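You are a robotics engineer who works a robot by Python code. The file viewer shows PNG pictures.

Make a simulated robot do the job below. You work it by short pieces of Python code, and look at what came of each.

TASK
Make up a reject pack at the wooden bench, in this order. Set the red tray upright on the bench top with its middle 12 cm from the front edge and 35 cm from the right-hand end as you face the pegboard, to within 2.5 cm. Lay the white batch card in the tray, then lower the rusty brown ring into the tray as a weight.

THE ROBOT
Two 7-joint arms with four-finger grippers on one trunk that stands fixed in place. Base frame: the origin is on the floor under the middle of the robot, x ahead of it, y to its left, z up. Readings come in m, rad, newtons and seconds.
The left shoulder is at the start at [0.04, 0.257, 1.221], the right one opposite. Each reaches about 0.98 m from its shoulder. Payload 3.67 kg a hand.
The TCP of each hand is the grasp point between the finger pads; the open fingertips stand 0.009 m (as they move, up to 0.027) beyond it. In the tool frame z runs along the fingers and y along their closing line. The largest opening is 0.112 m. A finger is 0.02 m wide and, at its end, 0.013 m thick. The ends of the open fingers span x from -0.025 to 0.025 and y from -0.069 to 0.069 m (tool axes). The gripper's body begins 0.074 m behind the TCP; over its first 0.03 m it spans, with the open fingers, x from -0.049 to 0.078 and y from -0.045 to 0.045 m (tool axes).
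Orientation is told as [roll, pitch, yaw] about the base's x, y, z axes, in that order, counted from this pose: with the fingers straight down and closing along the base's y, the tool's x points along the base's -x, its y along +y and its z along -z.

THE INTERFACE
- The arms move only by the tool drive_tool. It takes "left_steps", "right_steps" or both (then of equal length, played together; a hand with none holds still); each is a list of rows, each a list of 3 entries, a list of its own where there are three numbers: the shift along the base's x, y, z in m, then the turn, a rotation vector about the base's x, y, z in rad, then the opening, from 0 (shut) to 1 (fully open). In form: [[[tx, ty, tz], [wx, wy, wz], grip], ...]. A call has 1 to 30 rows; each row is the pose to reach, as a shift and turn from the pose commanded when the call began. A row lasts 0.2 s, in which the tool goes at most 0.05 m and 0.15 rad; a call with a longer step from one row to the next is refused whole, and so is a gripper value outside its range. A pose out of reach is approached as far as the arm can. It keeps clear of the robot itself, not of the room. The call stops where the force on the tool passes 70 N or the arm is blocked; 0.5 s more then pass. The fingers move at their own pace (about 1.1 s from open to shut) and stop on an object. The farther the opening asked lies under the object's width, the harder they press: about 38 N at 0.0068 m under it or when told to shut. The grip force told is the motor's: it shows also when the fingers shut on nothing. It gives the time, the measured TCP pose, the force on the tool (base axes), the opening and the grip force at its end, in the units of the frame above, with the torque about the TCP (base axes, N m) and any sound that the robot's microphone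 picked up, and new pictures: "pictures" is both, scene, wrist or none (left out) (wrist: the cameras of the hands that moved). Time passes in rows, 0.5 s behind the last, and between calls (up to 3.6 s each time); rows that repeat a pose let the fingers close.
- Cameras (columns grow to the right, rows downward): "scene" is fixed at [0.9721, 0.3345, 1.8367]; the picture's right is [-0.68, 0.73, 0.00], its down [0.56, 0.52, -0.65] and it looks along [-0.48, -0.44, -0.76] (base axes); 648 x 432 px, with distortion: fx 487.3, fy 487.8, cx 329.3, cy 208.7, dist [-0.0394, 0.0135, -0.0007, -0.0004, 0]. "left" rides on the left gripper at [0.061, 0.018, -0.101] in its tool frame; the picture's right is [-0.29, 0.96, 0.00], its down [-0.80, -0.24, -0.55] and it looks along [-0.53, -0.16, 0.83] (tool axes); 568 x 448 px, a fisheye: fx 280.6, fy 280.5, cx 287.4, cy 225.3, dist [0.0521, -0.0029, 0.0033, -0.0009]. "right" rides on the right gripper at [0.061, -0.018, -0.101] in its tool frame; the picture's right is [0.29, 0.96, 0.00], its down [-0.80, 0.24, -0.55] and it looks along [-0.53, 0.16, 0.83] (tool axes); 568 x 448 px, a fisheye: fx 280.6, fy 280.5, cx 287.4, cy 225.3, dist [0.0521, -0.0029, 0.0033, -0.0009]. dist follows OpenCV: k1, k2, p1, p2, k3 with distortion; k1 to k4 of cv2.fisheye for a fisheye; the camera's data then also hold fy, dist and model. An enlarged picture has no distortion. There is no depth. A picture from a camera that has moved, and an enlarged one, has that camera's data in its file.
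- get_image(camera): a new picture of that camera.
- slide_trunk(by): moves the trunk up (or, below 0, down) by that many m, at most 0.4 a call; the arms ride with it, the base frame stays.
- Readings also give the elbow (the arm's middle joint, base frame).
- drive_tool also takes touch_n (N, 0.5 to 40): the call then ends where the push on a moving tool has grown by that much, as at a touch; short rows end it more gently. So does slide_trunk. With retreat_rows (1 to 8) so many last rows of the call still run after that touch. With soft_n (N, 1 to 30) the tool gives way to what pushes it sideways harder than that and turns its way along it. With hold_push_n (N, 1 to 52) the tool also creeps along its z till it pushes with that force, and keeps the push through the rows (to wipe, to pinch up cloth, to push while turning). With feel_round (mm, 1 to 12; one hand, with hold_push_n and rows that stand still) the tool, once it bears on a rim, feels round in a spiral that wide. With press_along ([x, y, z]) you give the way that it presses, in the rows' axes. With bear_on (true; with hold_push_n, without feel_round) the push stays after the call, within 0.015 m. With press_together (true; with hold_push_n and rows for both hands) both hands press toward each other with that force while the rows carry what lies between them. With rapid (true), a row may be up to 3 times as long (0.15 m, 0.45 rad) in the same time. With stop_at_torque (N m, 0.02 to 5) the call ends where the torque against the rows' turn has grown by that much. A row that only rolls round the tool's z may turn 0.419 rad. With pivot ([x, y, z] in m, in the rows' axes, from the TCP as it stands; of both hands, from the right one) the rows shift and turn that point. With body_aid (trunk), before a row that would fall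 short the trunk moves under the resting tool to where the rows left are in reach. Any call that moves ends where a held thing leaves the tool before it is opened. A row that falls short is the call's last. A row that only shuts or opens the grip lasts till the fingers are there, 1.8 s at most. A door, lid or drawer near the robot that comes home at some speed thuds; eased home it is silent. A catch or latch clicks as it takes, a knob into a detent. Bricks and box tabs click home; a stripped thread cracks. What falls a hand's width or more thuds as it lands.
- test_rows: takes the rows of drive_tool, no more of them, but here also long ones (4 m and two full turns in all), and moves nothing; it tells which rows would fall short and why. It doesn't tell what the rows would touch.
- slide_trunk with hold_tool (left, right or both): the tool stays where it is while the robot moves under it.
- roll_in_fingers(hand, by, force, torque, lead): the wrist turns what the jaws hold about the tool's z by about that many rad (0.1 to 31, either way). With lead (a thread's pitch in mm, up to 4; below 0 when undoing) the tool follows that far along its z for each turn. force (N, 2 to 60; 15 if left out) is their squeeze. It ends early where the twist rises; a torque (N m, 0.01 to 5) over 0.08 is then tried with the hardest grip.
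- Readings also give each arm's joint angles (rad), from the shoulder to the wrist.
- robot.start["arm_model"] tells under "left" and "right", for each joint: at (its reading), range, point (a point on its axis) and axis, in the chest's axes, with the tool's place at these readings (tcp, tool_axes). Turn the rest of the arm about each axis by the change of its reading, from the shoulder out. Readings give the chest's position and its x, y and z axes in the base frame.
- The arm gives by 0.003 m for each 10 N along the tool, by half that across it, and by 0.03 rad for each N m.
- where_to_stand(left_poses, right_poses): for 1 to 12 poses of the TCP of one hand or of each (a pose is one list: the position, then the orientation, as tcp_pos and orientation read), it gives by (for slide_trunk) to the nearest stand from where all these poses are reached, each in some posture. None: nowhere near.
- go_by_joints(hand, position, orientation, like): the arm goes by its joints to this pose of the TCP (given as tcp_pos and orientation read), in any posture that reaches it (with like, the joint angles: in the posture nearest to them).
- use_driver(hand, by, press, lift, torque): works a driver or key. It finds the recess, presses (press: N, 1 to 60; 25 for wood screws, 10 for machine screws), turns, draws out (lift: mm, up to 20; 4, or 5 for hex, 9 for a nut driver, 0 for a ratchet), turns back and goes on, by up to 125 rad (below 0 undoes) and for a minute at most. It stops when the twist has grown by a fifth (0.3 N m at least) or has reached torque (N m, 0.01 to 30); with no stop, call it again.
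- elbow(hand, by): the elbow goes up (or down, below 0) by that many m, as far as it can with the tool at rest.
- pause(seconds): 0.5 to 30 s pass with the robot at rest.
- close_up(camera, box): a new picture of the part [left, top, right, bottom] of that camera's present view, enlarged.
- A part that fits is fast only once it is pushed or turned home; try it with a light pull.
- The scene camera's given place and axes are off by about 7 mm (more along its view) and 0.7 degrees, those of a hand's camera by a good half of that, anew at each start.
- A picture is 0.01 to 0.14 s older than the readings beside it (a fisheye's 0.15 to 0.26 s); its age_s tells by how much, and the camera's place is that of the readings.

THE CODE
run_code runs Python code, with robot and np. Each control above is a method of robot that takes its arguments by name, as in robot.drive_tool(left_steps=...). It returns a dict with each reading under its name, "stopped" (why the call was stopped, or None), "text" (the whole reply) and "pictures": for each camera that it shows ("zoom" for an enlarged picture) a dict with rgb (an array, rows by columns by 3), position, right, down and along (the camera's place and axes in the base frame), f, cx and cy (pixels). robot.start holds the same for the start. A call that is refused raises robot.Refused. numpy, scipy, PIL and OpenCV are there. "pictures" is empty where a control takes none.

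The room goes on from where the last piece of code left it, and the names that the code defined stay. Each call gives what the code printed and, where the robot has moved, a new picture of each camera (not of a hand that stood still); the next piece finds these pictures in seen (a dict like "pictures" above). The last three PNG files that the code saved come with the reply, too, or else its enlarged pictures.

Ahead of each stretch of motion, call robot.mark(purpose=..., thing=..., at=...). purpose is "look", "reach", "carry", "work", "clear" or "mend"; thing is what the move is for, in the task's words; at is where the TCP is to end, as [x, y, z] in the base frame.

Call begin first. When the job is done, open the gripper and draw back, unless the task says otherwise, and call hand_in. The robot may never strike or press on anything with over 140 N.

Request:
begin()

```text
The code runs in /workdir/runs/start0.
time: 0.0
left_tcp_pos: [0.4275, -0.0524, 1.1889]
left_orientation: [0.0, 0.001, -0.001]
left_wrist_force: [0.6, -0.5, -0.5]
left_ft_torque: [0.0, -0.02, 0.03]
left_grip_width: 0.112
left_gripper_force: 0.1
left_joint angles: [1.848, 0.321, -1.382, 1.773, -1.253, 1.777, -1.628]
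left_elbow: [0.3724, 0.3339, 1.3205]
right_tcp_pos: [0.3915, -0.5717, 1.1962]
right_orientation: [0.003, 0.001, -0.001]
right_wrist_force: [-0.2, 0.2, 0.8]
right_ft_torque: [0.02, -0.02, -0.01]
right_grip_width: 0.1123
right_gripper_force: 0.0
right_joint angles: [0.67, 1.895, -0.374, 1.838, 1.908, -1.799, 0.141]
right_elbow: [0.0017, -0.5921, 1.3177]
trunk travel left (down, up): [-0.342, 0.172]
chest position: [0.0047, -0.0029, 1.2211]
chest axes: [[1.0, 0.0, -0.0035], [0.0, 1.0, 0.0023], [0.0035, -0.0023, 1.0]]
at 0 s; pictures: scene, right, left
```

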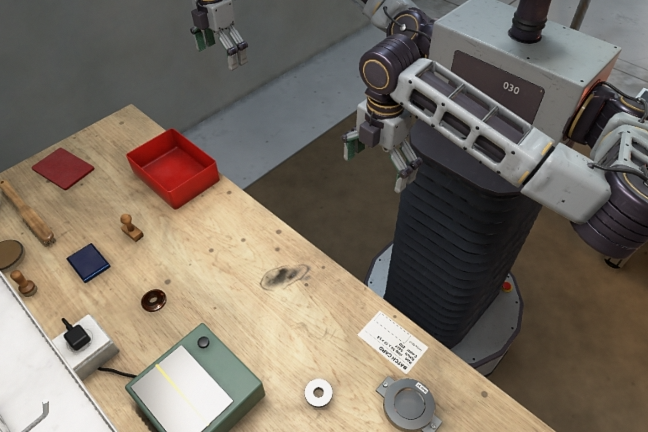

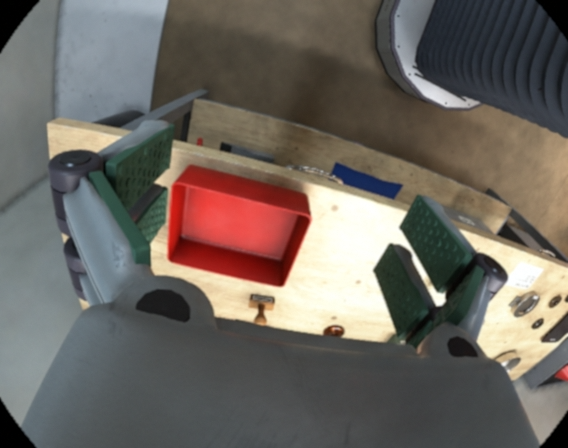

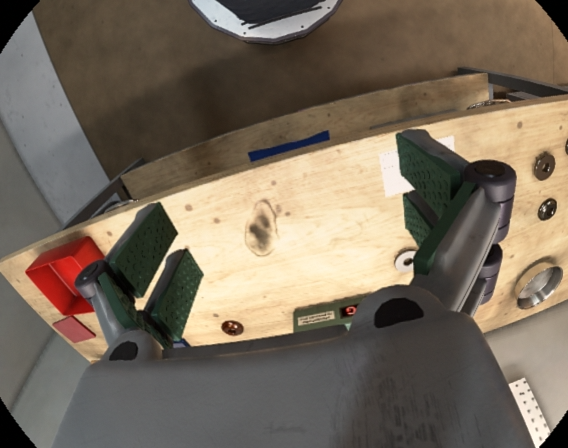

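```python
import numpy as np, cv2
from PIL import Image
print(robot.start.keys())
for k,v in robot.start['pictures'].items():
    print(k,{a:(b if a!='rgb' else b.shape) for a,b in v.items()})
print(robot.start['arm_model'])
S=robot.start['pictures']
Image.fromarray(S['scene']['rgb']).resize((1296,864),Image.LANCZOS).save('s.png')
z=robot.close_up(camera='scene',box=[340,290,460,410])
print(z.keys(), {a:(b if a!='rgb' else b.shape) for a,b in z['pictures']['zoom'].items()})
Image.fromarray(z['pictures']['zoom']['rgb']).save('z1.png')
z2=robot.close_up(camera='scene',box=[110,110,240,220])
Image.fromarray(z2['pictures']['zoom']['rgb']).save('z2.png')
```

```text
dict_keys(['stopped', 'text', 'time', 'left_tcp_pos', 'left_orientation', 'left_wrist_force', 'left_ft_torque', 'left_grip_width', 'left_gripper_force', 'left_joint angles', 'left_elbow', 'right_tcp_pos', 'right_orientation', 'right_wrist_force', 'right_ft_torque', 'right_grip_width', 'right_gripper_force', 'right_joint angles', 'right_elbow', 'trunk travel left (down, up)', 'chest position', 'chest axes', 'pictures', 'arm_model'])
scene {'position': array([0.9721, 0.3345, 1.8367]), 'right': array([-0.6804,  0.7328,  0.    ]), 'down': array([ 0.5565,  0.5167, -0.6506]), 'along': array([-0.4768, -0.4427, -0.7594]), 'f': 487.3, 'cx': 329.3, 'cy': 208.7, 'fy': 487.8, 'dist': array([-0.0394,  0.0135, -0.0007, -0.0004,  0.    ]), 'model': 'radial', 'age_s': 0.028, 'rgb': (432, 648, 3)}
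right {'position': array([ 0.3302, -0.5899,  1.2964]), 'right': array([-0.289 ,  0.9573,  0.0015]), 'down': array([0.7974, 0.2398, 0.5538]), 'along': array([ 0.5299,  0.1613, -0.8326]), 'f': 280.6, 'cx': 287.4, 'cy': 225.3, 'fy': 280.5, 'dist': array([ 0.0521, -0.0029,  0.0033, -0.0009]), 'model': 'fisheye', 'age_s': 0.181, 'rgb': (448, 568, 3)}
left {'position': array([ 0.3661, -0.0344,  1.2901]), 'right': array([ 2.879e-01,  9.576e-01, -8.000e-04]), 'down': array([ 0.7976, -0.2393,  0.5537]), 'along': array([ 0.5301, -0.1601, -0.8327]), 'f': 280.6, 'cx': 287.4, 'cy': 225.3, 'fy': 280.5, 'dist': array([ 0.0521, -0.0029,  0.0033, -0.0009]), 'model': 'fisheye', 'age_s': 0.23, 'rgb': (448, 568, 3)}
{'left': {'at': [1.84743, 0.32027, -1.3823, 1.77395, -1.25402, 1.77762, -1.62839], 'range': [[-1.15192, 2.96706], [-0.40143, 2.56563], [-2.56563, 2.56563], [0.03491, 2.51327], [-2.86234, 2.86234], [-2.00713, 2.00713], [-3.00197, 3.00197]], 'point': [[0.0357, 0.1839, 0.0006], [0.0357, 0.2593, 0.0005], [0.1318, 0.2926, 0.0281], [0.3642, 0.3401, 0.1011], [0.4019, 0.2192, 0.138], [0.4172, -0.046, 0.1949], [0.4176, -0.0462, 0.1399]], 'axis': [[0.0, -1.0, 0.0023], [-0.2766, 0.0022, 0.961], [-0.9121, -0.3155, -0.2618], [0.3284, -0.18, -0.9272], [-0.0564, 0.9762, -0.2095], [0.9982, 0.0589, 0.0061], [-0.0063, 0.004, 1.0]], 'slides': [False, False, False, False, False, False, False], 'tcp': [0.4186, -0.0469, -0.0266], 'tool_axes': [[-1.0, -0.0014, -0.0063], [-0.0014, 1.0, -0.004], [0.0063, -0.004, -1.0]]}, 'right': {'at': [0.67003, 1.89578, -0.3742, 1.83801, 1.90695, -1.80013, 0.14102], 'range': [[-1.15192, 2.96706], [-0.40143, 2.56563], [-2.56563, 2.56563], [0.03491, 2.51327], [-2.86234, 2.86234], [-2.00713, 2.00713], [-3.00197, 3.00197]], 'point': [[0.0357, -0.1783, 0.0015], [0.0357, -0.2537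, 0.0016], [0.0147, -0.3536, 0.0282], [-0.0038, -0.5904, 0.1001], [0.1211, -0.6032, 0.1404], [0.3827, -0.5657, 0.2036], [0.383, -0.5658, 0.1486]], 'axis': [[0.0, -1.0, 0.0023], [-0.7816, -0.0014, -0.6238], [-0.1992, -0.9471, 0.2517], [-0.2645, 0.2993, 0.9168], [0.9627, 0.1382, 0.2326], [0.1412, -0.99, 0.004], [0.006, -0.0032, -1.0]], 'slides': [False, False, False, False, False, False, False], 'tcp': [0.384, -0.5664, -0.0179], 'tool_axes': [[-1.0, -0.0006, -0.006], [-0.0006, 1.0, -0.0032], [0.006, -0.0032, -1.0]]}}
dict_keys(['stopped', 'text', '3.58 times; it has an f, cx and cy of its own', 'pictures']) {'position': array([0.9721, 0.3345, 1.8367]), 'right': array([-0.6804,  0.7328,  0.    ]), 'down': array([ 0.5565,  0.5167, -0.6506]), 'along': array([-0.4768, -0.4427, -0.7594]), 'f': 1745.1, 'cx': 68.3, 'cy': -291.2, 'age_s': 0.028, 'rgb': (436, 648, 3)}
at 0 s; pictures: s.png, z1.png, z2.png
```

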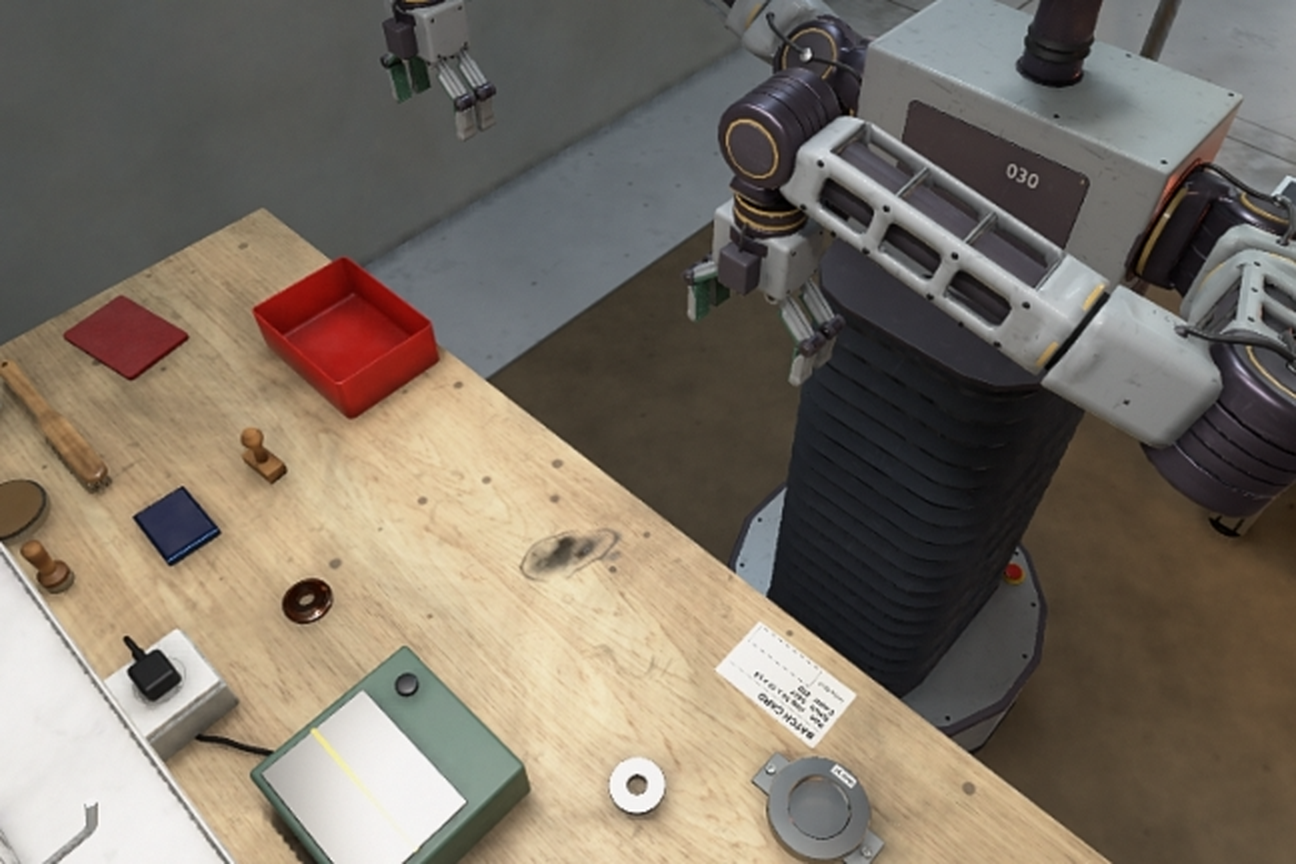

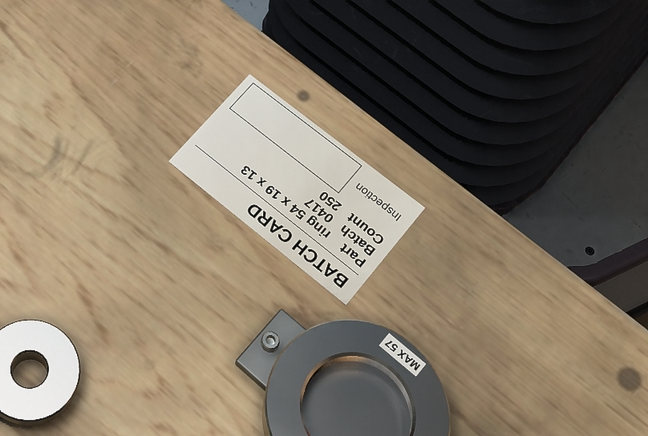

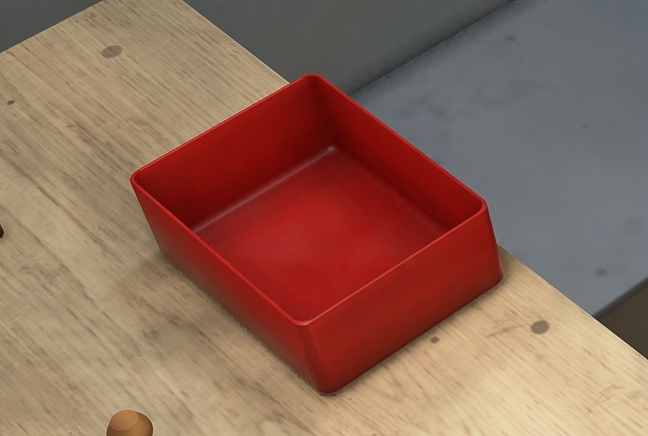

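```python
def zoom(cam,box,name=None):
    z=robot.close_up(camera=cam,box=box)['pictures']['zoom']
    if name: Image.fromarray(z['rgb']).save(name)
    return z
z_ring=zoom('scene',[120,275,190,325],'z1.png')
Image.fromarray(S['left']['rgb']).resize((1136,896),Image.LANCZOS).save('l.png')
Image.fromarray(S['right']['rgb']).resize((1136,896),Image.LANCZOS).save('r.png')
```

```text
at 0 s; pictures: z1.png, l.png, r.png
```

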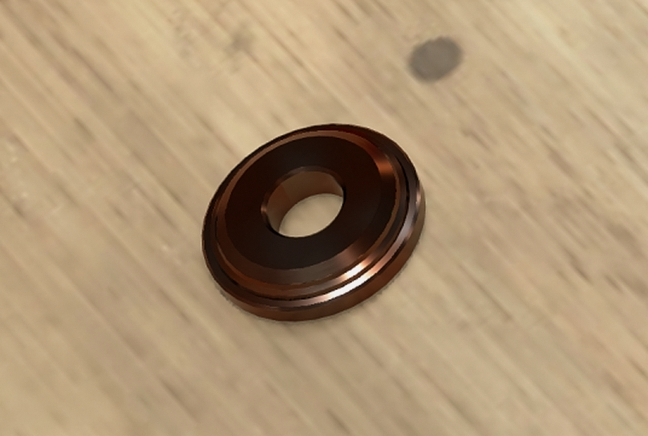

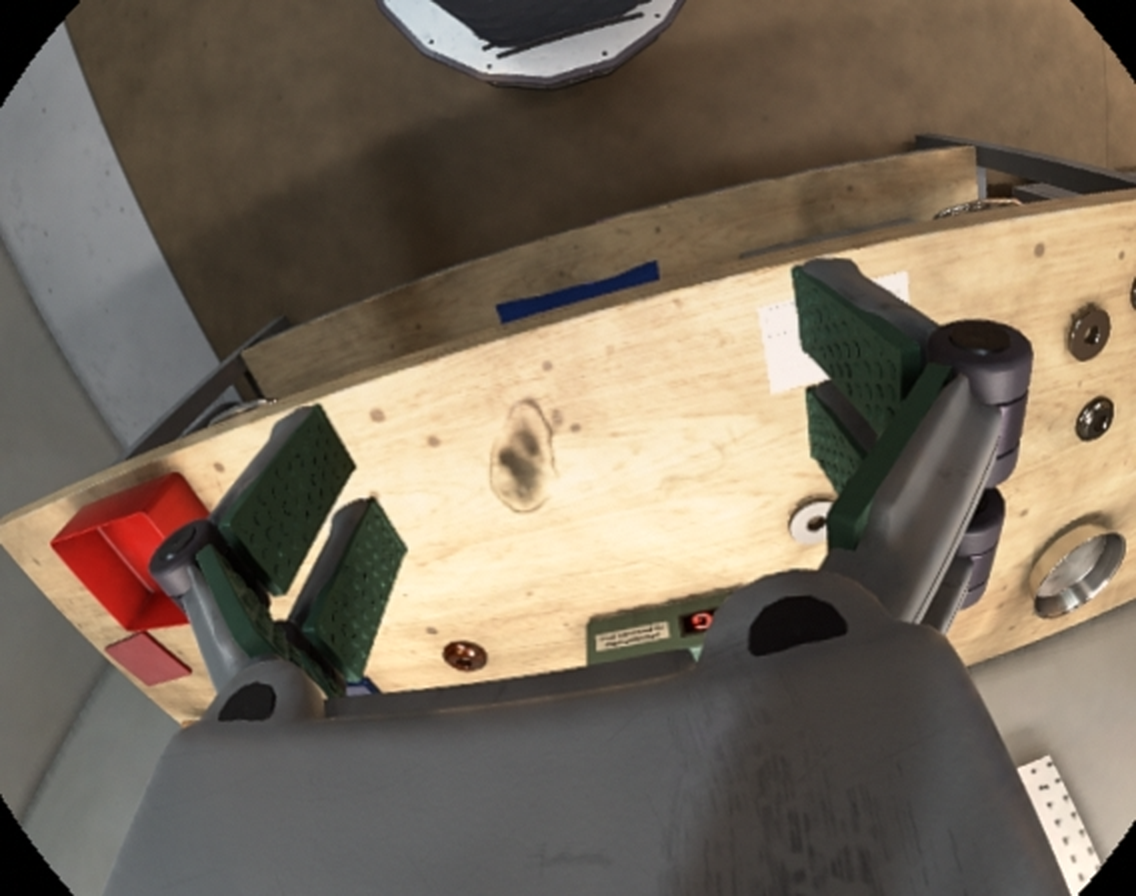

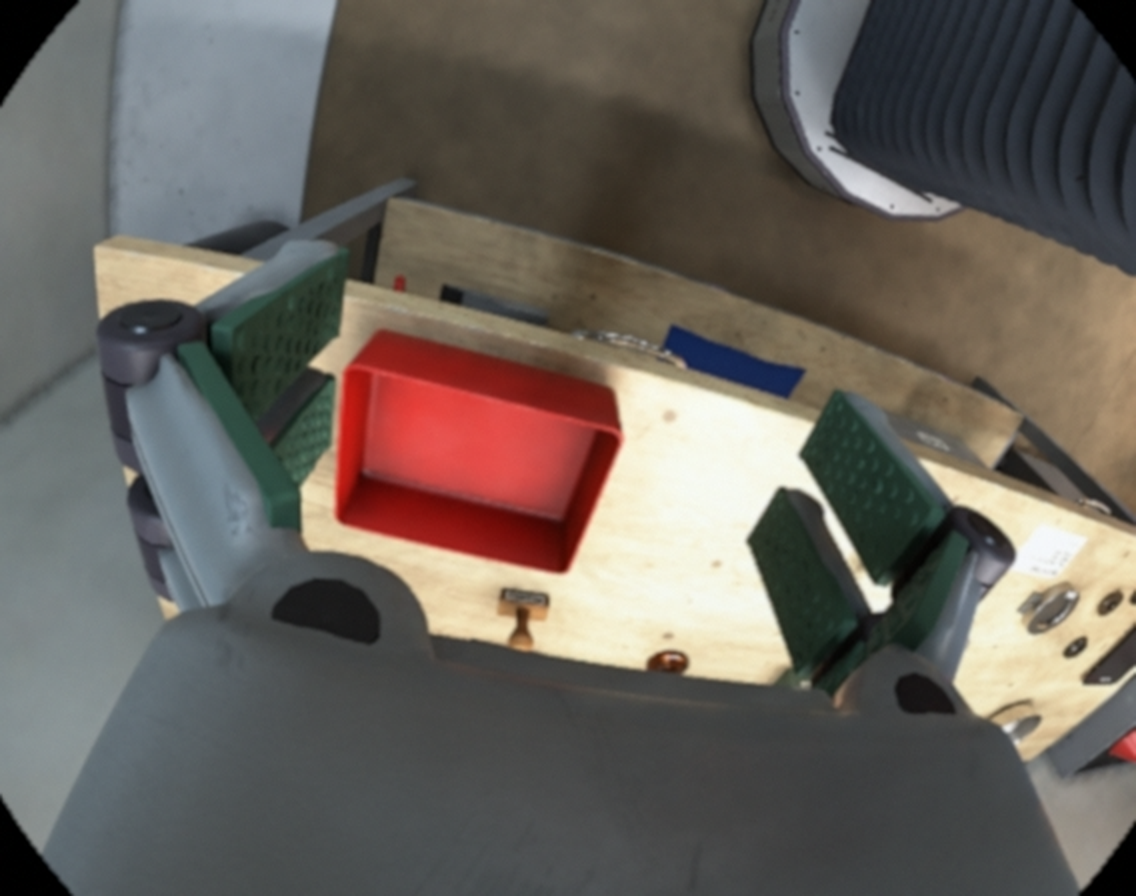

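```python
a=zoom('left',[490,110,568,240],'z1.png')
b=zoom('right',[490,250,568,380],'z2.png')
c=zoom('left',[200,300,270,350],'z3.png')
for q in (a,b,c): print({k:v for k,v in q.items() if k!='rgb'})
```

```text
{'position': array([ 0.3661, -0.0344,  1.2901]), 'right': array([ 2.879e-01,  9.576e-01, -8.000e-04]), 'down': array([ 0.7976, -0.2393,  0.5537]), 'along': array([ 0.5301, -0.1601, -0.8327]), 'f': 810.8, 'cx': -678.8, 'cy': 507.7, 'age_s': 0.23}
{'position': array([ 0.3302, -0.5899,  1.2964]), 'right': array([-0.289 ,  0.9573,  0.0015]), 'down': array([0.7974, 0.2398, 0.5538]), 'along': array([ 0.5299,  0.1613, -0.8326]), 'f': 715.4, 'cx': -603.1, 'cy': -74.3, 'age_s': 0.181}
{'position': array([ 0.3661, -0.0344,  1.2901]), 'right': array([ 2.879e-01,  9.576e-01, -8.000e-04]), 'down': array([ 0.7976, -0.2393,  0.5537]), 'along': array([ 0.5301, -0.1601, -0.8327]), 'f': 2053.9, 'cx': 698.1, 'cy': -493.9, 'age_s': 0.23}
at 0 s; pictures: z1.png, z2.png, z3.png
```

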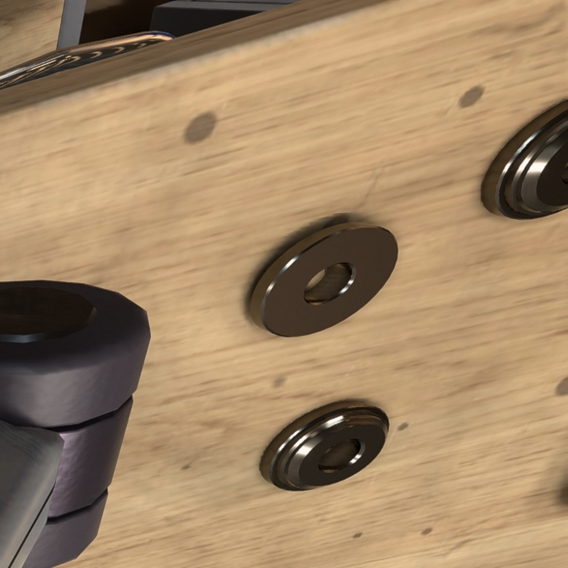

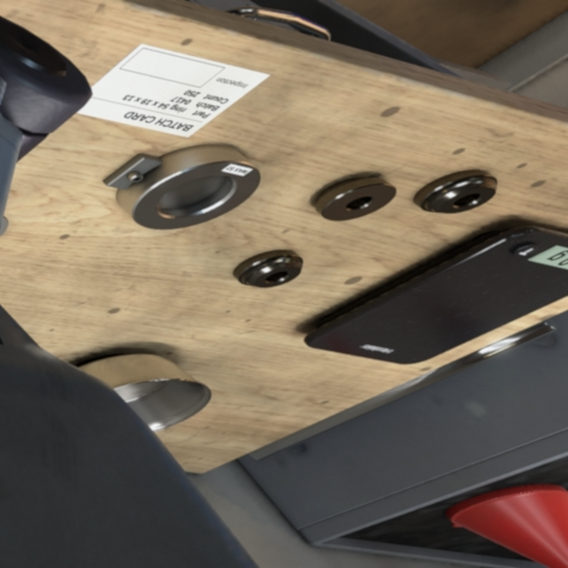

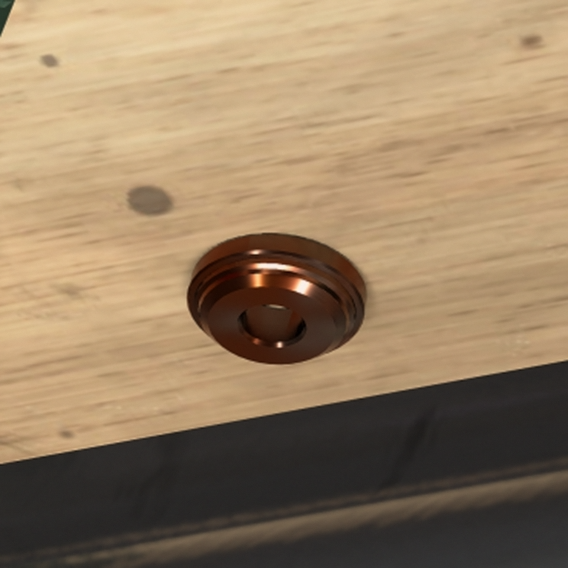

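```python
def ray(cam,uv):
    uv=np.array(uv,float).reshape(-1,1,2)
    f=cam['f'];fy=cam.get('fy',f)
    K=np.array([[f,0,cam['cx']],[0,fy,cam['cy']],[0,0,1]])
    m=cam.get('model')
    if m=='fisheye': n=cv2.fisheye.undistortPoints(uv,K,np.array(cam['dist']))
    elif m=='radial': n=cv2.undistortPoints(uv,K,np.array(cam['dist']))
    else: n=(uv-[cam['cx'],cam['cy']])/[f,fy]
    n=n.reshape(-1,2)
    d=n[:,:1]*cam['right']+n[:,1:]*cam['down']+cam['along']
    d/=np.linalg.norm(d,axis=1,keepdims=True)
    return d[0] if len(d)==1 else d
def onz(cam,uv,z):
    d=ray(cam,uv);p=np.array(cam['position'])
    return p+d*((z-p[2])/d[...,2:3])
def proj(cam,P):
    P=np.array(P,float).reshape(-1,3)-cam['position']
    Q=np.stack([P@cam['right'],P@cam['down'],P@cam['along']],1)
    f=cam['f'];fy=cam.get('fy',f)
    K=np.array([[f,0,cam['cx']],[0,fy,cam['cy']],[0,0,1]])
    m=cam.get('model')
    if m=='fisheye': u,_=cv2.fisheye.projectPoints(Q.reshape(-1,1,3),np.zeros(3),np.zeros(3),K,np.array(cam['dist']))
    elif m=='radial': u,_=cv2.projectPoints(Q.reshape(-1,1,3),np.zeros(3),np.zeros(3),K,np.array(cam['dist']))
    else: u=Q[:,:2]/Q[:,2:]*[f,fy]+[cam['cx'],cam['cy']]
    return u.reshape(-1,2)
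def tri(obs):
    A=np.zeros((3,3));b=np.zeros(3)
    for c,uv in obs:
        d=ray(c,uv);M=np.eye(3)-np.outer(d,d);A+=M;b+=M@c['position']
    P=np.linalg.solve(A,b)
    res=[np.linalg.norm(np.cross(P-c['position'],ray(c,uv))) for c,uv in obs]
    return P,np.round(res,4)
np.set_printoptions(precision=4,suppress=True)
sc,L,R=S['scene'],S['left'],S['right']
zc=z['pictures']['zoom']; zt=z2['pictures']['zoom']
print('knot by ring',tri([(z_ring,(435,59)),(c,(150,200))]))
print('card corner FL',tri([(zc,(425,207)),(b,(270,73))]))
print('card corner FR',tri([(zc,(250,74)),(b,(141,44))]))
print('card corner BL',tri([(zc,(346,304)),(b,(192,137))]))
print('knot left',tri([(zc,(629,378)),(b,(390,111)),(a,(200,128))]))
print('knot tray',tri([(zt,(540,327)),(R,(334.5,207.5)),(L,(109.5,233.5))]))
zr1=zoom('right',[150,140,330,300],'z1.png')
zr2=zoom('right',[30,100,130,190],'z2.png')
zl1=zoom('left',[220,110,460,280],'z3.png')
```

```text
knot by ring (array([ 0.7923, -0.3262,  0.9089]), array([0.0011, 0.0011]))
card corner FL (array([0.5196, 0.1883, 0.8938]), array([0.0034, 0.0034]))
card corner FR (array([0.523 , 0.0618, 0.8959]), array([0.0039, 0.0039]))
card corner BL (array([0.5953, 0.19  , 0.8959]), array([0.0022, 0.0022]))
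knot left (array([0.5285, 0.3232, 0.8961]), array([0.006 , 0.0038, 0.0064]))
knot tray (array([ 0.5273, -0.444 ,  0.8999]), array([0.007 , 0.0048, 0.0064]))
at 0 s; pictures: z1.png, z2.png, z3.png
```

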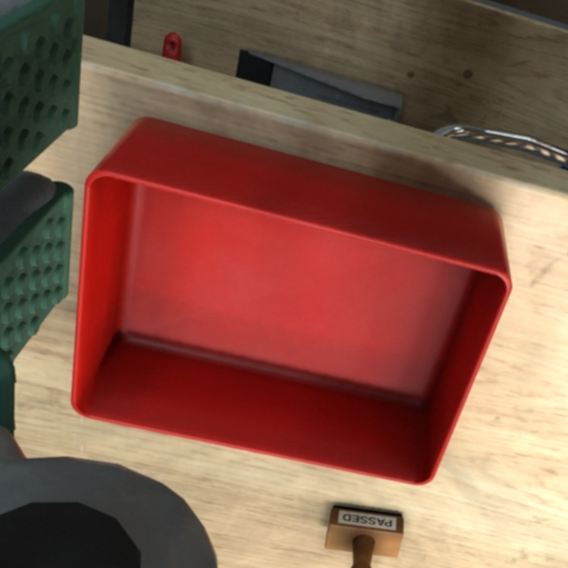

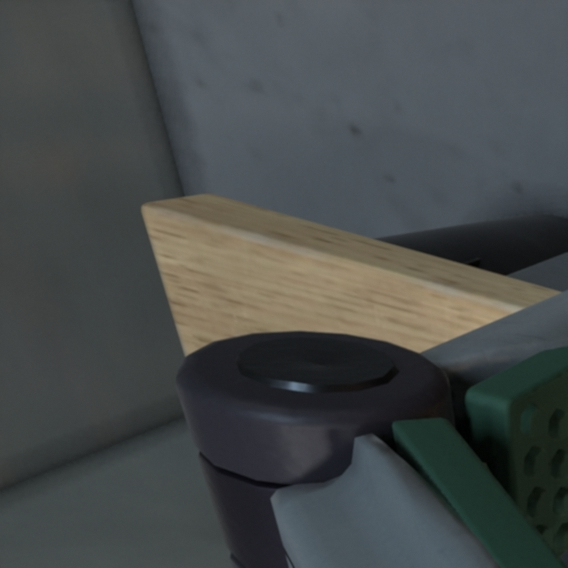

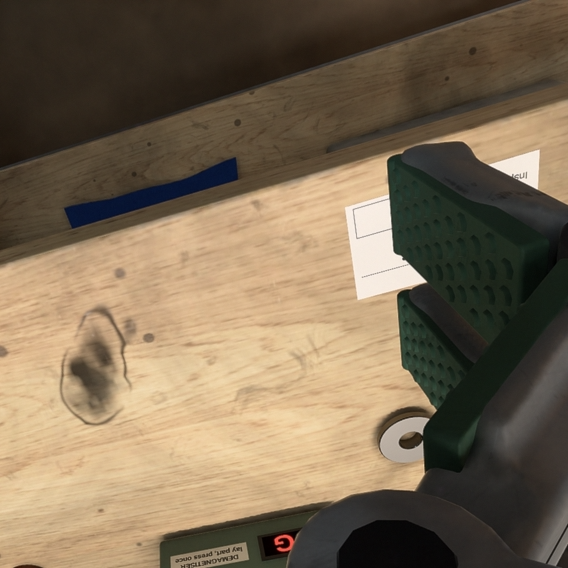

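```python
def tiles(camname,W,H,step,size,region=None):
    out=[]
    x0,y0,x1,y1=region or (0,0,W,H)
    for v in range(y0,y1-10,step):
        for u in range(x0,x1-10,step):
            box=[u,v,min(u+size,W),min(v+size,H)]
            try: out.append(zoom(camname,box))
            except Exception as e: pass
    return out
def ortho(cams,z,xr=(0.45,1.05),yr=(-0.9,0.45),res=0.001):
    xs=np.arange(xr[1],xr[0],-res);ys=np.arange(yr[1],yr[0],-res)
    X,Y=np.meshgrid(xs,ys,indexing='ij')
    P=np.stack([X,Y,np.full_like(X,z)],-1).reshape(-1,3)
    img=np.zeros(X.shape+(3,),np.uint8);best=np.zeros(X.shape)
    for cm in cams:
        u=proj(cm,P).reshape(X.shape+(2,)).astype(np.float32)
        h,w=cm['rgb'].shape[:2]
        m=np.minimum(np.minimum(u[...,0],w-1-u[...,0]),np.minimum(u[...,1],h-1-u[...,1]))
        m[((P-cm['position'])@cm['along']).reshape(X.shape)<0.01]=-1
        o=cv2.remap(cm['rgb'],u[...,0],u[...,1],cv2.INTER_LINEAR)
        k=m>best;img[k]=o[k];best[k]=m[k]
    return img
import time;t=time.time()
Ts=tiles('scene',648,432,110,130,(0,90,560,432))
Tl=tiles('left',568,448,110,130,(0,100,568,360))
Tr=tiles('right',568,448,110,130,(30,100,568,360))
print(len(Ts),len(Tl),len(Tr),time.time()-t)
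Os,Ol,Or=[ortho(T,0.9) for T in (Ts,Tl,Tr)]
for n,o in zip('slr',(Os,Ol,Or)): Image.fromarray(o).save('o%s.png'%n)
```

```text
20 18 15 53.34410309791565
at 0 s; pictures: os.png, ol.png, or.png
```

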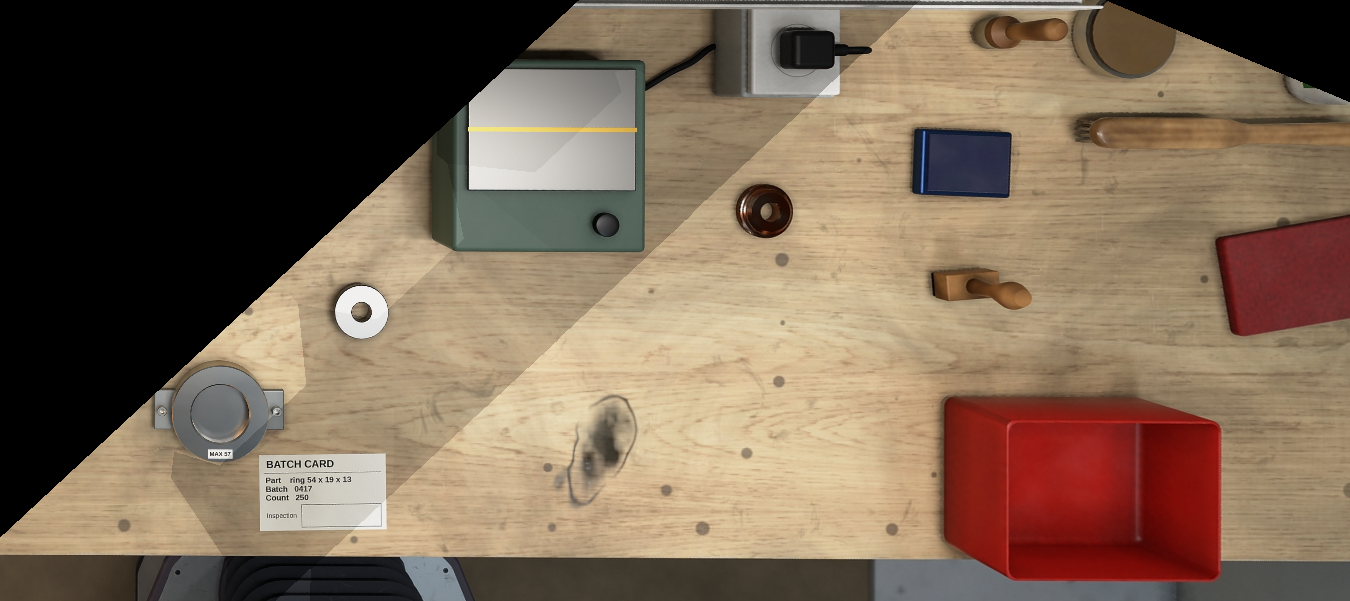

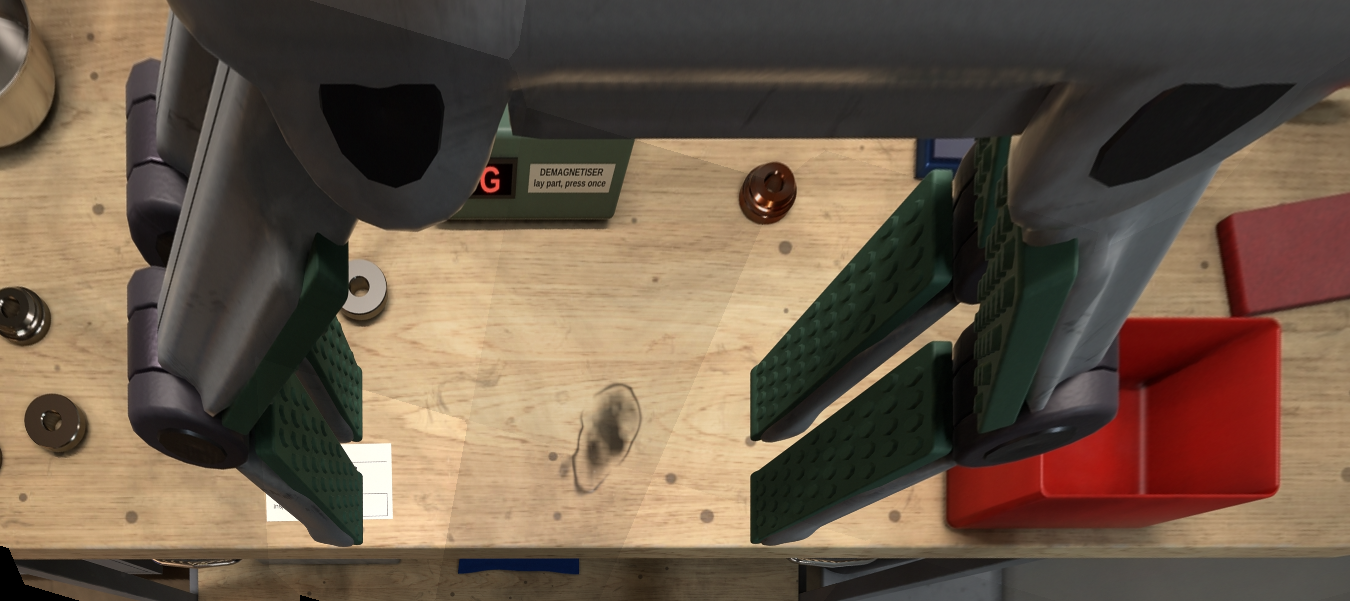

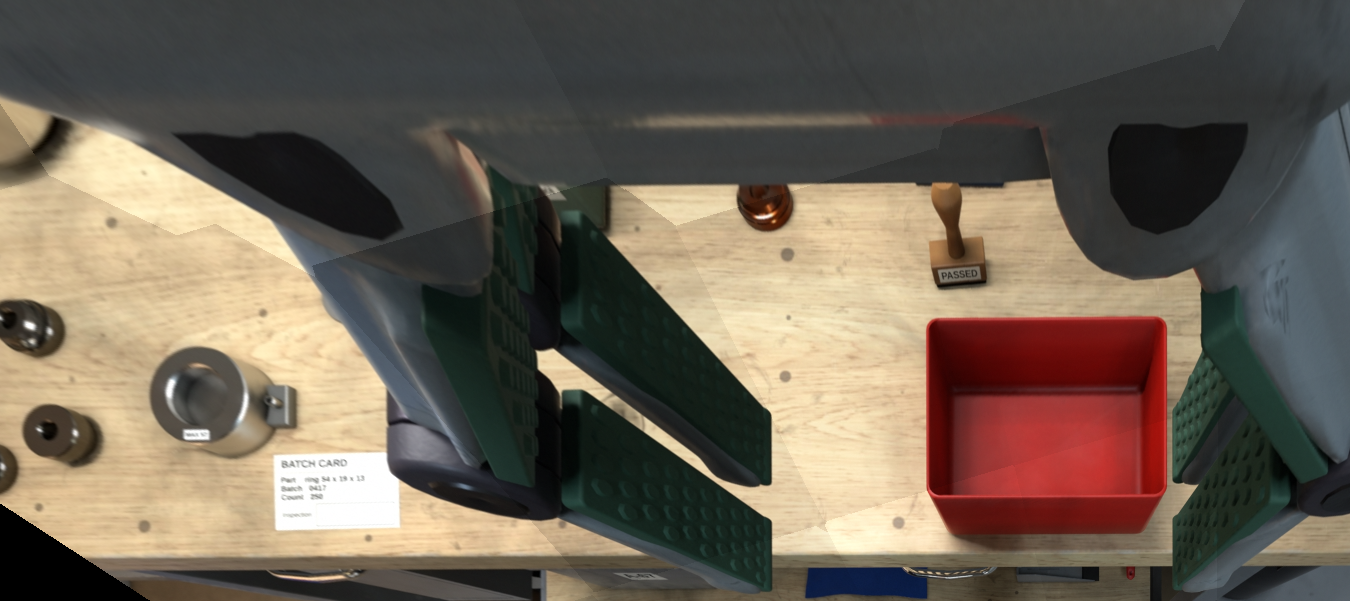

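```python
from scipy.optimize import least_squares
from scipy.spatial.transform import Rotation as Rot
def o2w(uv,z=0.9): return np.array([1.05-uv[1]*0.001,0.45-uv[0]*0.001,z])
def cen(o,uv,r=10):
    u,v=map(int,uv);g=o[v-r:v+r+1,u-r:u+r+1,0].astype(float)
    g=cv2.GaussianBlur(g,(0,0),0.8)
    th=(np.median(np.r_[g[0],g[-1],g[:,0],g[:,-1]])+g[r-2:r+3,r-2:r+3].min())/2
    n,lab=cv2.connectedComponents((g<th).astype(np.uint8));k=lab[r,r]
    if k==0: return np.array(uv,float)
    yy,xx=np.nonzero(lab==k);return np.array([xx.mean()+u-r,yy.mean()+v-r])
K=[[(124,525),(131,517),(144,526)],[(782,259),(785,247),(787,254)],[(891,529),(894,516),(898,522)],[(779,381),None,(785,376)],
[(702,528),(706,516),None],[(666,490),(670,478),None],[(547,467),(553,456),None],[(552,527),(557,516),None],[(354,539),None,(368,538)],
[(1204,279),(1205,265),None],[None,(98,209),(111,222)],[(782,322),(786,310),(788,317)],[None,(23,497),(39,507)],[(651,290),(654,279),None]]
obs=[]
for i,k in enumerate(K):
    for j,(o,uv) in enumerate(zip((Os,Ol,Or),k)):
        if uv is None: continue
        cm=(sc,L,R)[j];d=o2w(cen(o,uv))-cm['position'];obs.append((i,j,d/np.linalg.norm(d)))
zs_c=zoom('scene',[100,85,170,135],'z1.png')
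zl_card=zoom('left',[370,140,420,205],'z2.png')
def resid(p):
    r=[];z=p[18];pts=p[19:].reshape(-1,2)
    for i,j,d in obs:
        cm=(sc,L,R)[j];v=np.r_[pts[i],z]-cm['position']-p[6*j:6*j+3];v/=np.linalg.norm(v)
        r+=list((Rot.from_rotvec(p[6*j+3:6*j+6]).apply(d)-v)/0.0005)
    for j,s in enumerate((1,0.55,0.55)):
        r+=list(p[6*j:6*j+3]/(0.005*s))+list(p[6*j+3:6*j+6]/(0.008*s))
    return np.array(r)
p0=np.r_[np.zeros(18),0.9,np.array([o2w([u for u in k if u][0])[:2] for k in K]).ravel()]
sol=least_squares(resid,p0);p=sol.x
print(p[:18].reshape(3,6),p[18],np.abs(sol.fun[:-18]).max(), np.sqrt(np.diag(np.linalg.inv(sol.jac.T@sol.jac)))[18:23])
corr={'scene':p[0:6],'left':p[6:12],'right':p[12:18]}
def fix(cm,name):
    q=dict(cm);cc=corr[name]
    c0=S[name];R0=np.stack([c0['right'],c0['down'],c0['along']],1);R1=np.stack([cm['right'],cm['down'],cm['along']],1)
    M=R1@np.linalg.inv(R0)
    q['position']=cm['position']+M@cc[:3];Rr=Rot.from_rotvec(M@cc[3:])
    for k in ('right','down','along'): q[k]=Rr.apply(np.array(cm[k]))
    return q
ZB=p[18]
print('corner',onz(fix(zr2,'right'),(142,207),ZB))
for uv in [(250,74),(425,207),(346,304),(169,161)]: print('card',onz(fix(zc,'scene'),uv,ZB))
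for a_,b_ in [((311,74),(91,174)),((487,203),(509,277)),((302,325),(430,482)),((131,178),(74,411))]:
    print('rim',tri([(fix(zt,'scene'),a_),(fix(zr1,'right'),b_)]))
for uv in [(222,0),(648,324)]: print('edge',onz(fix(zc,'scene'),uv,ZB))
for uv in [(183,0),(648,358)]: print('edge',onz(fix(zt,'scene'),uv,ZB))
print('ring top',tri([(fix(z_ring,'scene'),(304,202)),(fix(c,'left'),(272,325))]))
```

```text
[[ 0.0018 -0.0033 -0.0014  0.0002 -0.0026  0.0056]
 [-0.003   0.0016  0.0009 -0.0016  0.0044 -0.0017]
 [ 0.0025 -0.0006 -0.0005  0.0058  0.003  -0.0016]] 0.8983334921532533 0.3897960396226363 [0.0028 0.0025 0.0031 0.0026 0.0023]
corner [ 0.5003 -0.9646  0.8983]
card [0.5273 0.0591 0.8983]
card [0.5247 0.1849 0.8983]
card [0.6001 0.1864 0.8983]
card [0.6028 0.0605 0.8983]
rim (array([ 0.5198, -0.691 ,  0.9669]), array([0.0003, 0.0003]))
rim (array([ 0.5174, -0.4982,  0.9683]), array([0.0002, 0.0002]))
rim (array([ 0.6611, -0.4959,  0.9672]), array([0.0007, 0.0007]))
rim (array([ 0.662 , -0.6909,  0.9665]), array([0.0008, 0.0008]))
edge [0.4996 0.0141 0.8983]
edge [0.497  0.3126 0.8983]
edge [ 0.5005 -0.918   0.8983]
edge [ 0.4994 -0.373   0.8983]
ring top (array([ 0.8479, -0.3147,  0.9114]), array([0.0001, 0.0001]))
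at 0 s; pictures: z1.png, z2.png
```

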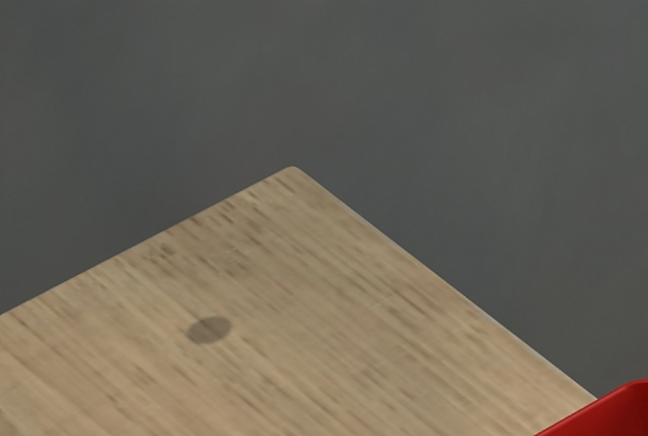

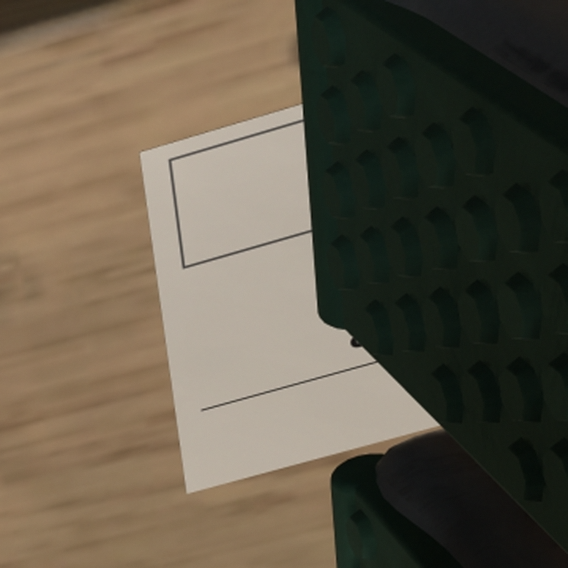

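```python
for uv in [(292,165),(0,314),(598,400)]: print('scene corner',onz(fix(zs_c,'scene'),uv,ZB))
g1=zoom('scene',[320,70,440,200],'z1.png')
g2=zoom('scene',[170,0,270,80],'z2.png')
R0=np.diag([-1.,1,-1])
def Rof(rpy): return Rot.from_euler('xyz',rpy).as_matrix()@R0
def rpyof(M): return Rot.from_matrix(M@R0.T).as_euler('xyz')
AM=robot.start['arm_model']
def fk(h,q,chest=np.array([0.0047,-0.0029,1.2211]),CA=np.array(robot.start['chest axes']).T):
    m=AM[h];Rm=np.eye(3);t=np.zeros(3);pts=[]
    for i in range(7):
        pt=np.array(m['point'][i]);ax=np.array(m['axis'][i]);ax/=np.linalg.norm(ax)
        pts.append(Rm@pt+t)
        Ri=Rot.from_rotvec(ax*(q[i]-m['at'][i])).as_matrix()
        t=t+Rm@(pt-Ri@pt);Rm=Rm@Ri
    return CA@(Rm@np.array(m['tcp'])+t)+chest, CA@Rm@np.array(m['tool_axes']).T, np.array(pts)@CA.T+chest
def RY(a): return Rot.from_rotvec([0,a,0]).as_matrix()
def RZ(a): return Rot.from_rotvec([0,0,a]).as_matrix()
d2r=np.pi/180
import warnings;warnings.filterwarnings('ignore')
for t in (0,10,15,18,20,22,25):
    M=RY(-t*d2r)@R0
    pos=np.array([0.848,-0.315,0.902])-M[:,2]*0.025-M[:,0]*(0.017 if t else 0)
    r=robot.where_to_stand(right_poses=[list(pos)+list(rpyof(M))]);print(t,pos,r['text'])
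for s in (1,-1):
    for yaw in (0,20,40):
        M=RZ(yaw*d2r)@RY(-90*d2r)@RZ(s*90*d2r)@R0
        r=robot.where_to_stand(right_poses=[[0.47,0.12,0.9]+list(rpyof(M)),[0.42,0.12,0.9]+list(rpyof(M))]);print(s,yaw,r['text'])
```

```text
scene corner [ 0.5016 -0.9633  0.8983]
scene corner [ 0.617  -0.9642  0.8983]
scene corner [ 0.5009 -0.7733  0.8983]
0 [ 0.848 -0.315  0.927] by: None
10 [ 0.8604 -0.315   0.9296] by: None
15 [ 0.858  -0.315   0.9305] by: None
18 [ 0.8564 -0.315   0.931 ] by: None
20 [ 0.8554 -0.315   0.9313] by: None
22 [ 0.8544 -0.315   0.9315] by: None
25 [ 0.8528 -0.315   0.9318] by: None
1 0 by: 0.0
1 20 by: 0.0
1 40 by: 0.0
-1 0 by: -0.2
-1 20 by: 0.0
-1 40 by: 0.0
at 0 s; pictures: scene, z1.png, z2.png
```

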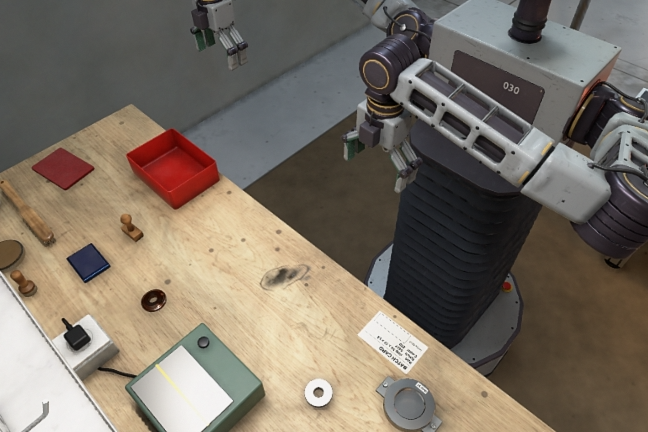

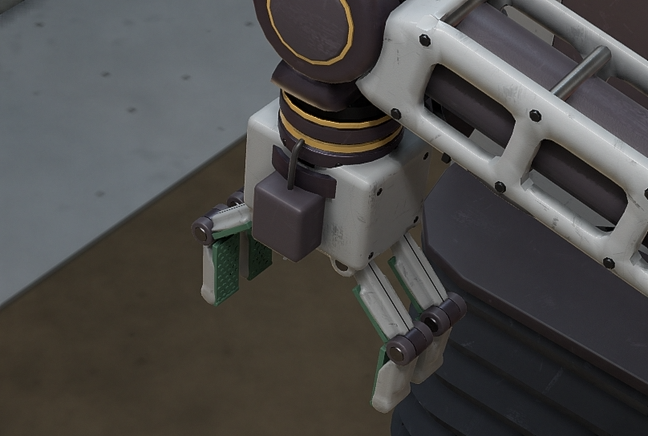

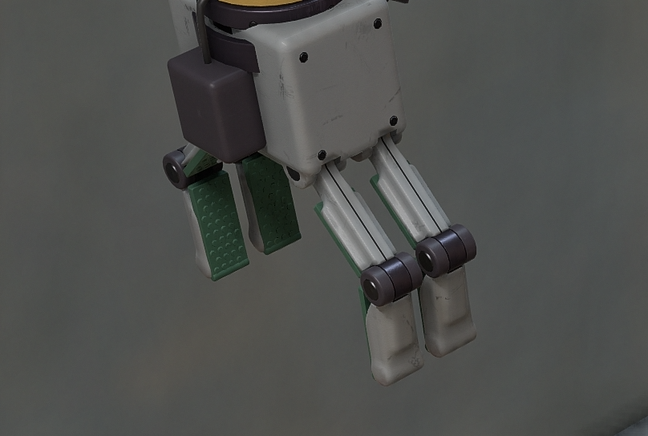

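```python
q0={h:np.array(robot.start[h+'_joint angles']) for h in('left','right')}
P,M,pts=fk('right',q0['right']);print(P,pts)
# max reach of wrist
from scipy.optimize import minimize
rng=np.array(AM['right']['range'])
for zz in (1.22,1.15,1.1):
    o=minimize(lambda q:-fk('right',q)[2][5][0]+100*(fk('right',q)[2][5][1]+0.31)**2+100*(fk('right',q)[2][5][2]-zz)**2,np.array([1.5,0.1,0,0.3,0,0,0]),bounds=rng)
    print(zz,o.x,fk('right',o.x)[2][5])
for t in (26,28,30,33,36,40,45,50):
    M=RY(-t*d2r)@R0
    pos=np.array([0.848,-0.315,0.902])-M[:,2]*0.025-M[:,0]*0.017
    r=robot.where_to_stand(right_poses=[list(pos)+list(rpyof(M))]);print(t,pos,pos-0.2215*M[:,2],r['text'])
cur={h:(np.array(robot.start[h+'_tcp_pos']),Rof(robot.start[h+'_orientation'])) for h in('left','right')}
def rows_to(h,poses):
    p,M=cur[h]
    return [[list(map(float,np.array(P)-p)),list(map(float,Rot.from_matrix(Mi@M.T).as_rotvec())),float(g)] for P,Mi,g in poses]
for t in (20,25,30):
    M=RY(-t*d2r)@R0
    pos=np.array([0.848,-0.315,0.902])-M[:,2]*0.025-M[:,0]*0.017
    print(t,robot.test_rows(right_steps=rows_to('right',[(pos,M,1)]))['text'])
```

```text
[ 0.389  -0.5688  1.2004] [[ 0.0404 -0.1812  1.2221]
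 [ 0.0404 -0.2566  1.222 ]
 [ 0.0195 -0.3566  1.2484]
 [ 0.0014 -0.5936  1.3197]
 [ 0.1265 -0.6065  1.3595]
 [ 0.3882 -0.569   1.4219]
 [ 0.3884 -0.5689  1.3669]]
1.22 [ 1.4762  0.072  -0.0155  0.1723  0.0001  0.      0.    ] [ 0.7925 -0.3096  1.22  ]
1.15 [ 1.3836  0.0728 -0.024   0.1722  0.0001  0.      0.    ] [ 0.7891 -0.3096  1.1505]
1.1 [ 1.317   0.0737 -0.0343  0.1722  0.0002  0.      0.    ] [ 0.7827 -0.3096  1.1008]
26 [ 0.8523 -0.315   0.9319] [ 0.7552 -0.315   1.131 ] by: None
28 [ 0.8513 -0.315   0.9321] [ 0.7473 -0.315   1.1276] by: 0.0
30 [ 0.8502 -0.315   0.9322] [ 0.7395 -0.315   1.124 ] by: -0.1
33 [ 0.8486 -0.315   0.9322] [ 0.728 -0.315  1.118] by: -0.1
36 [ 0.8471 -0.315   0.9322] [ 0.7169 -0.315   1.1114] by: -0.1
40 [ 0.845  -0.315   0.9321] [ 0.7026 -0.315   1.1018] by: -0.1
45 [ 0.8423 -0.315   0.9317] [ 0.6857 -0.315   1.0883] by: -0.1
50 [ 0.8398 -0.315   0.9311] [ 0.6701 -0.315   1.0735] by: -0.1
20 every row is in reach
25 every row is in reach
30 every row is in reach
at 0 s; pictures: scene
```

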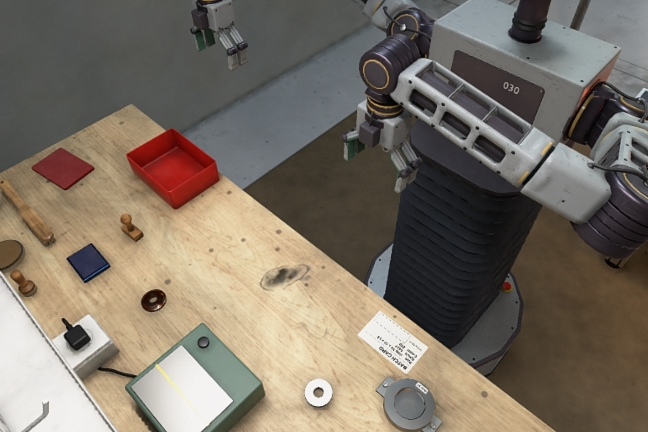

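```python
Mt=RZ(90*d2r)@R0
for yaw in (0,15,30):
    Mh=RZ(yaw*d2r)@RY(-90*d2r)@Mt
    seq=[([0.516,-0.594,1.02],Mt,.4),([0.516,-0.594,0.955],Mt,.4),([0.546,-0.615,0.955],Mt,0),([0.546,-0.615,1.03],Mt,.4),
     ([0.45,-0.2,1.0],RZ(yaw/2*d2r)@RY(-45*d2r)@Mt,.4),([0.42,0.12,0.9],Mh,.4),([0.47,0.12,0.9],Mh,.4),([0.47,0.12,1.0],Mh,0),
     ([0.58,-0.615,1.08],RY(-40*d2r)@Mt,0),([0.63,-0.615,0.96],RY(-40*d2r)@Mt,0),([0.6,-0.615,0.94],RY(-10*d2r)@Mt,0)]
    print(yaw,robot.test_rows(right_steps=rows_to('right',seq))['text'])
for yaw in (0,-90,90):
    Ml=RZ(yaw*d2r)@R0
    seq=[([0.575,0.122,0.96],Ml,0),([0.575,0.122,0.92],Ml,0),([0.52,0.122,0.92],Ml,0),([0.52,0.25,1.1],Ml,0)]
    print('L',yaw,robot.test_rows(left_steps=rows_to('left',seq))['text'])
for t in (14,16,18):
    M=RY(-t*d2r)@R0
    pos=np.array([0.848,-0.315,0.902])-M[:,2]*0.025-M[:,0]*0.017
    print(t,robot.test_rows(right_steps=rows_to('right',[(pos,M,1)]))['text'])
o=ortho([fix(zr1,'right')],0.968,xr=(0.48,0.70),yr=(-0.73,-0.46),res=0.0004);Image.fromarray(o).save('z1.png')
```

```text
0 right hand would fall short: row 5, 6, 7, 8, 9 (row 5: joint 4 at its end (1 is at the shoulder); short by 0.076 m and 0.157 rad; another posture of the arm reaches the last pose; with body_aid the robot looks for a place from which the rows are in reach)
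15 right hand would fall short: row 5, 6, 7, 8, 9 (row 5: joint 4 at its end (1 is at the shoulder); short by 0.072 m and 0.157 rad; another posture of the arm reaches the last pose; with body_aid the robot looks for a place from which the rows are in reach)
30 right hand would fall short: row 5, 6, 7, 8, 9 (row 5: joint 4 at its end (1 is at the shoulder); short by 0.067 m and 0.14 rad; another posture of the arm reaches the last pose; with body_aid the robot looks for a place from which the rows are in reach)
L 0 every row is in reach
L -90 left hand would fall short: row 1, 2, 3, 4 (row 1: joint 7 at its end (1 is at the shoulder); short by 0.104 m and 0.506 rad; another posture of the arm reaches the last pose; with body_aid the robot looks for a place from which the rows are in reach)
L 90 every row is in reach
14 right hand would fall short: row 1 (row 1: the arm is stretched; short by 0.022 m and 0.0 rad; no clear posture reaches the last pose from here; it does with the tool turned by [0.0, -0.524, 0.0] rad about the base axes; with body_aid the robot looks for a place from which the rows are in reach)
16 right hand would fall short: row 1 (row 1: the arm is stretched; short by 0.01 m and 0.0 rad; no clear posture reaches the last pose from here; it does with the tool turned by [0.0, -0.524, 0.0] rad about the base axes; with body_aid the robot looks for a place from which the rows are in reach)
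18 every row is in reach
at 0 s; pictures: scene, z1.png
```

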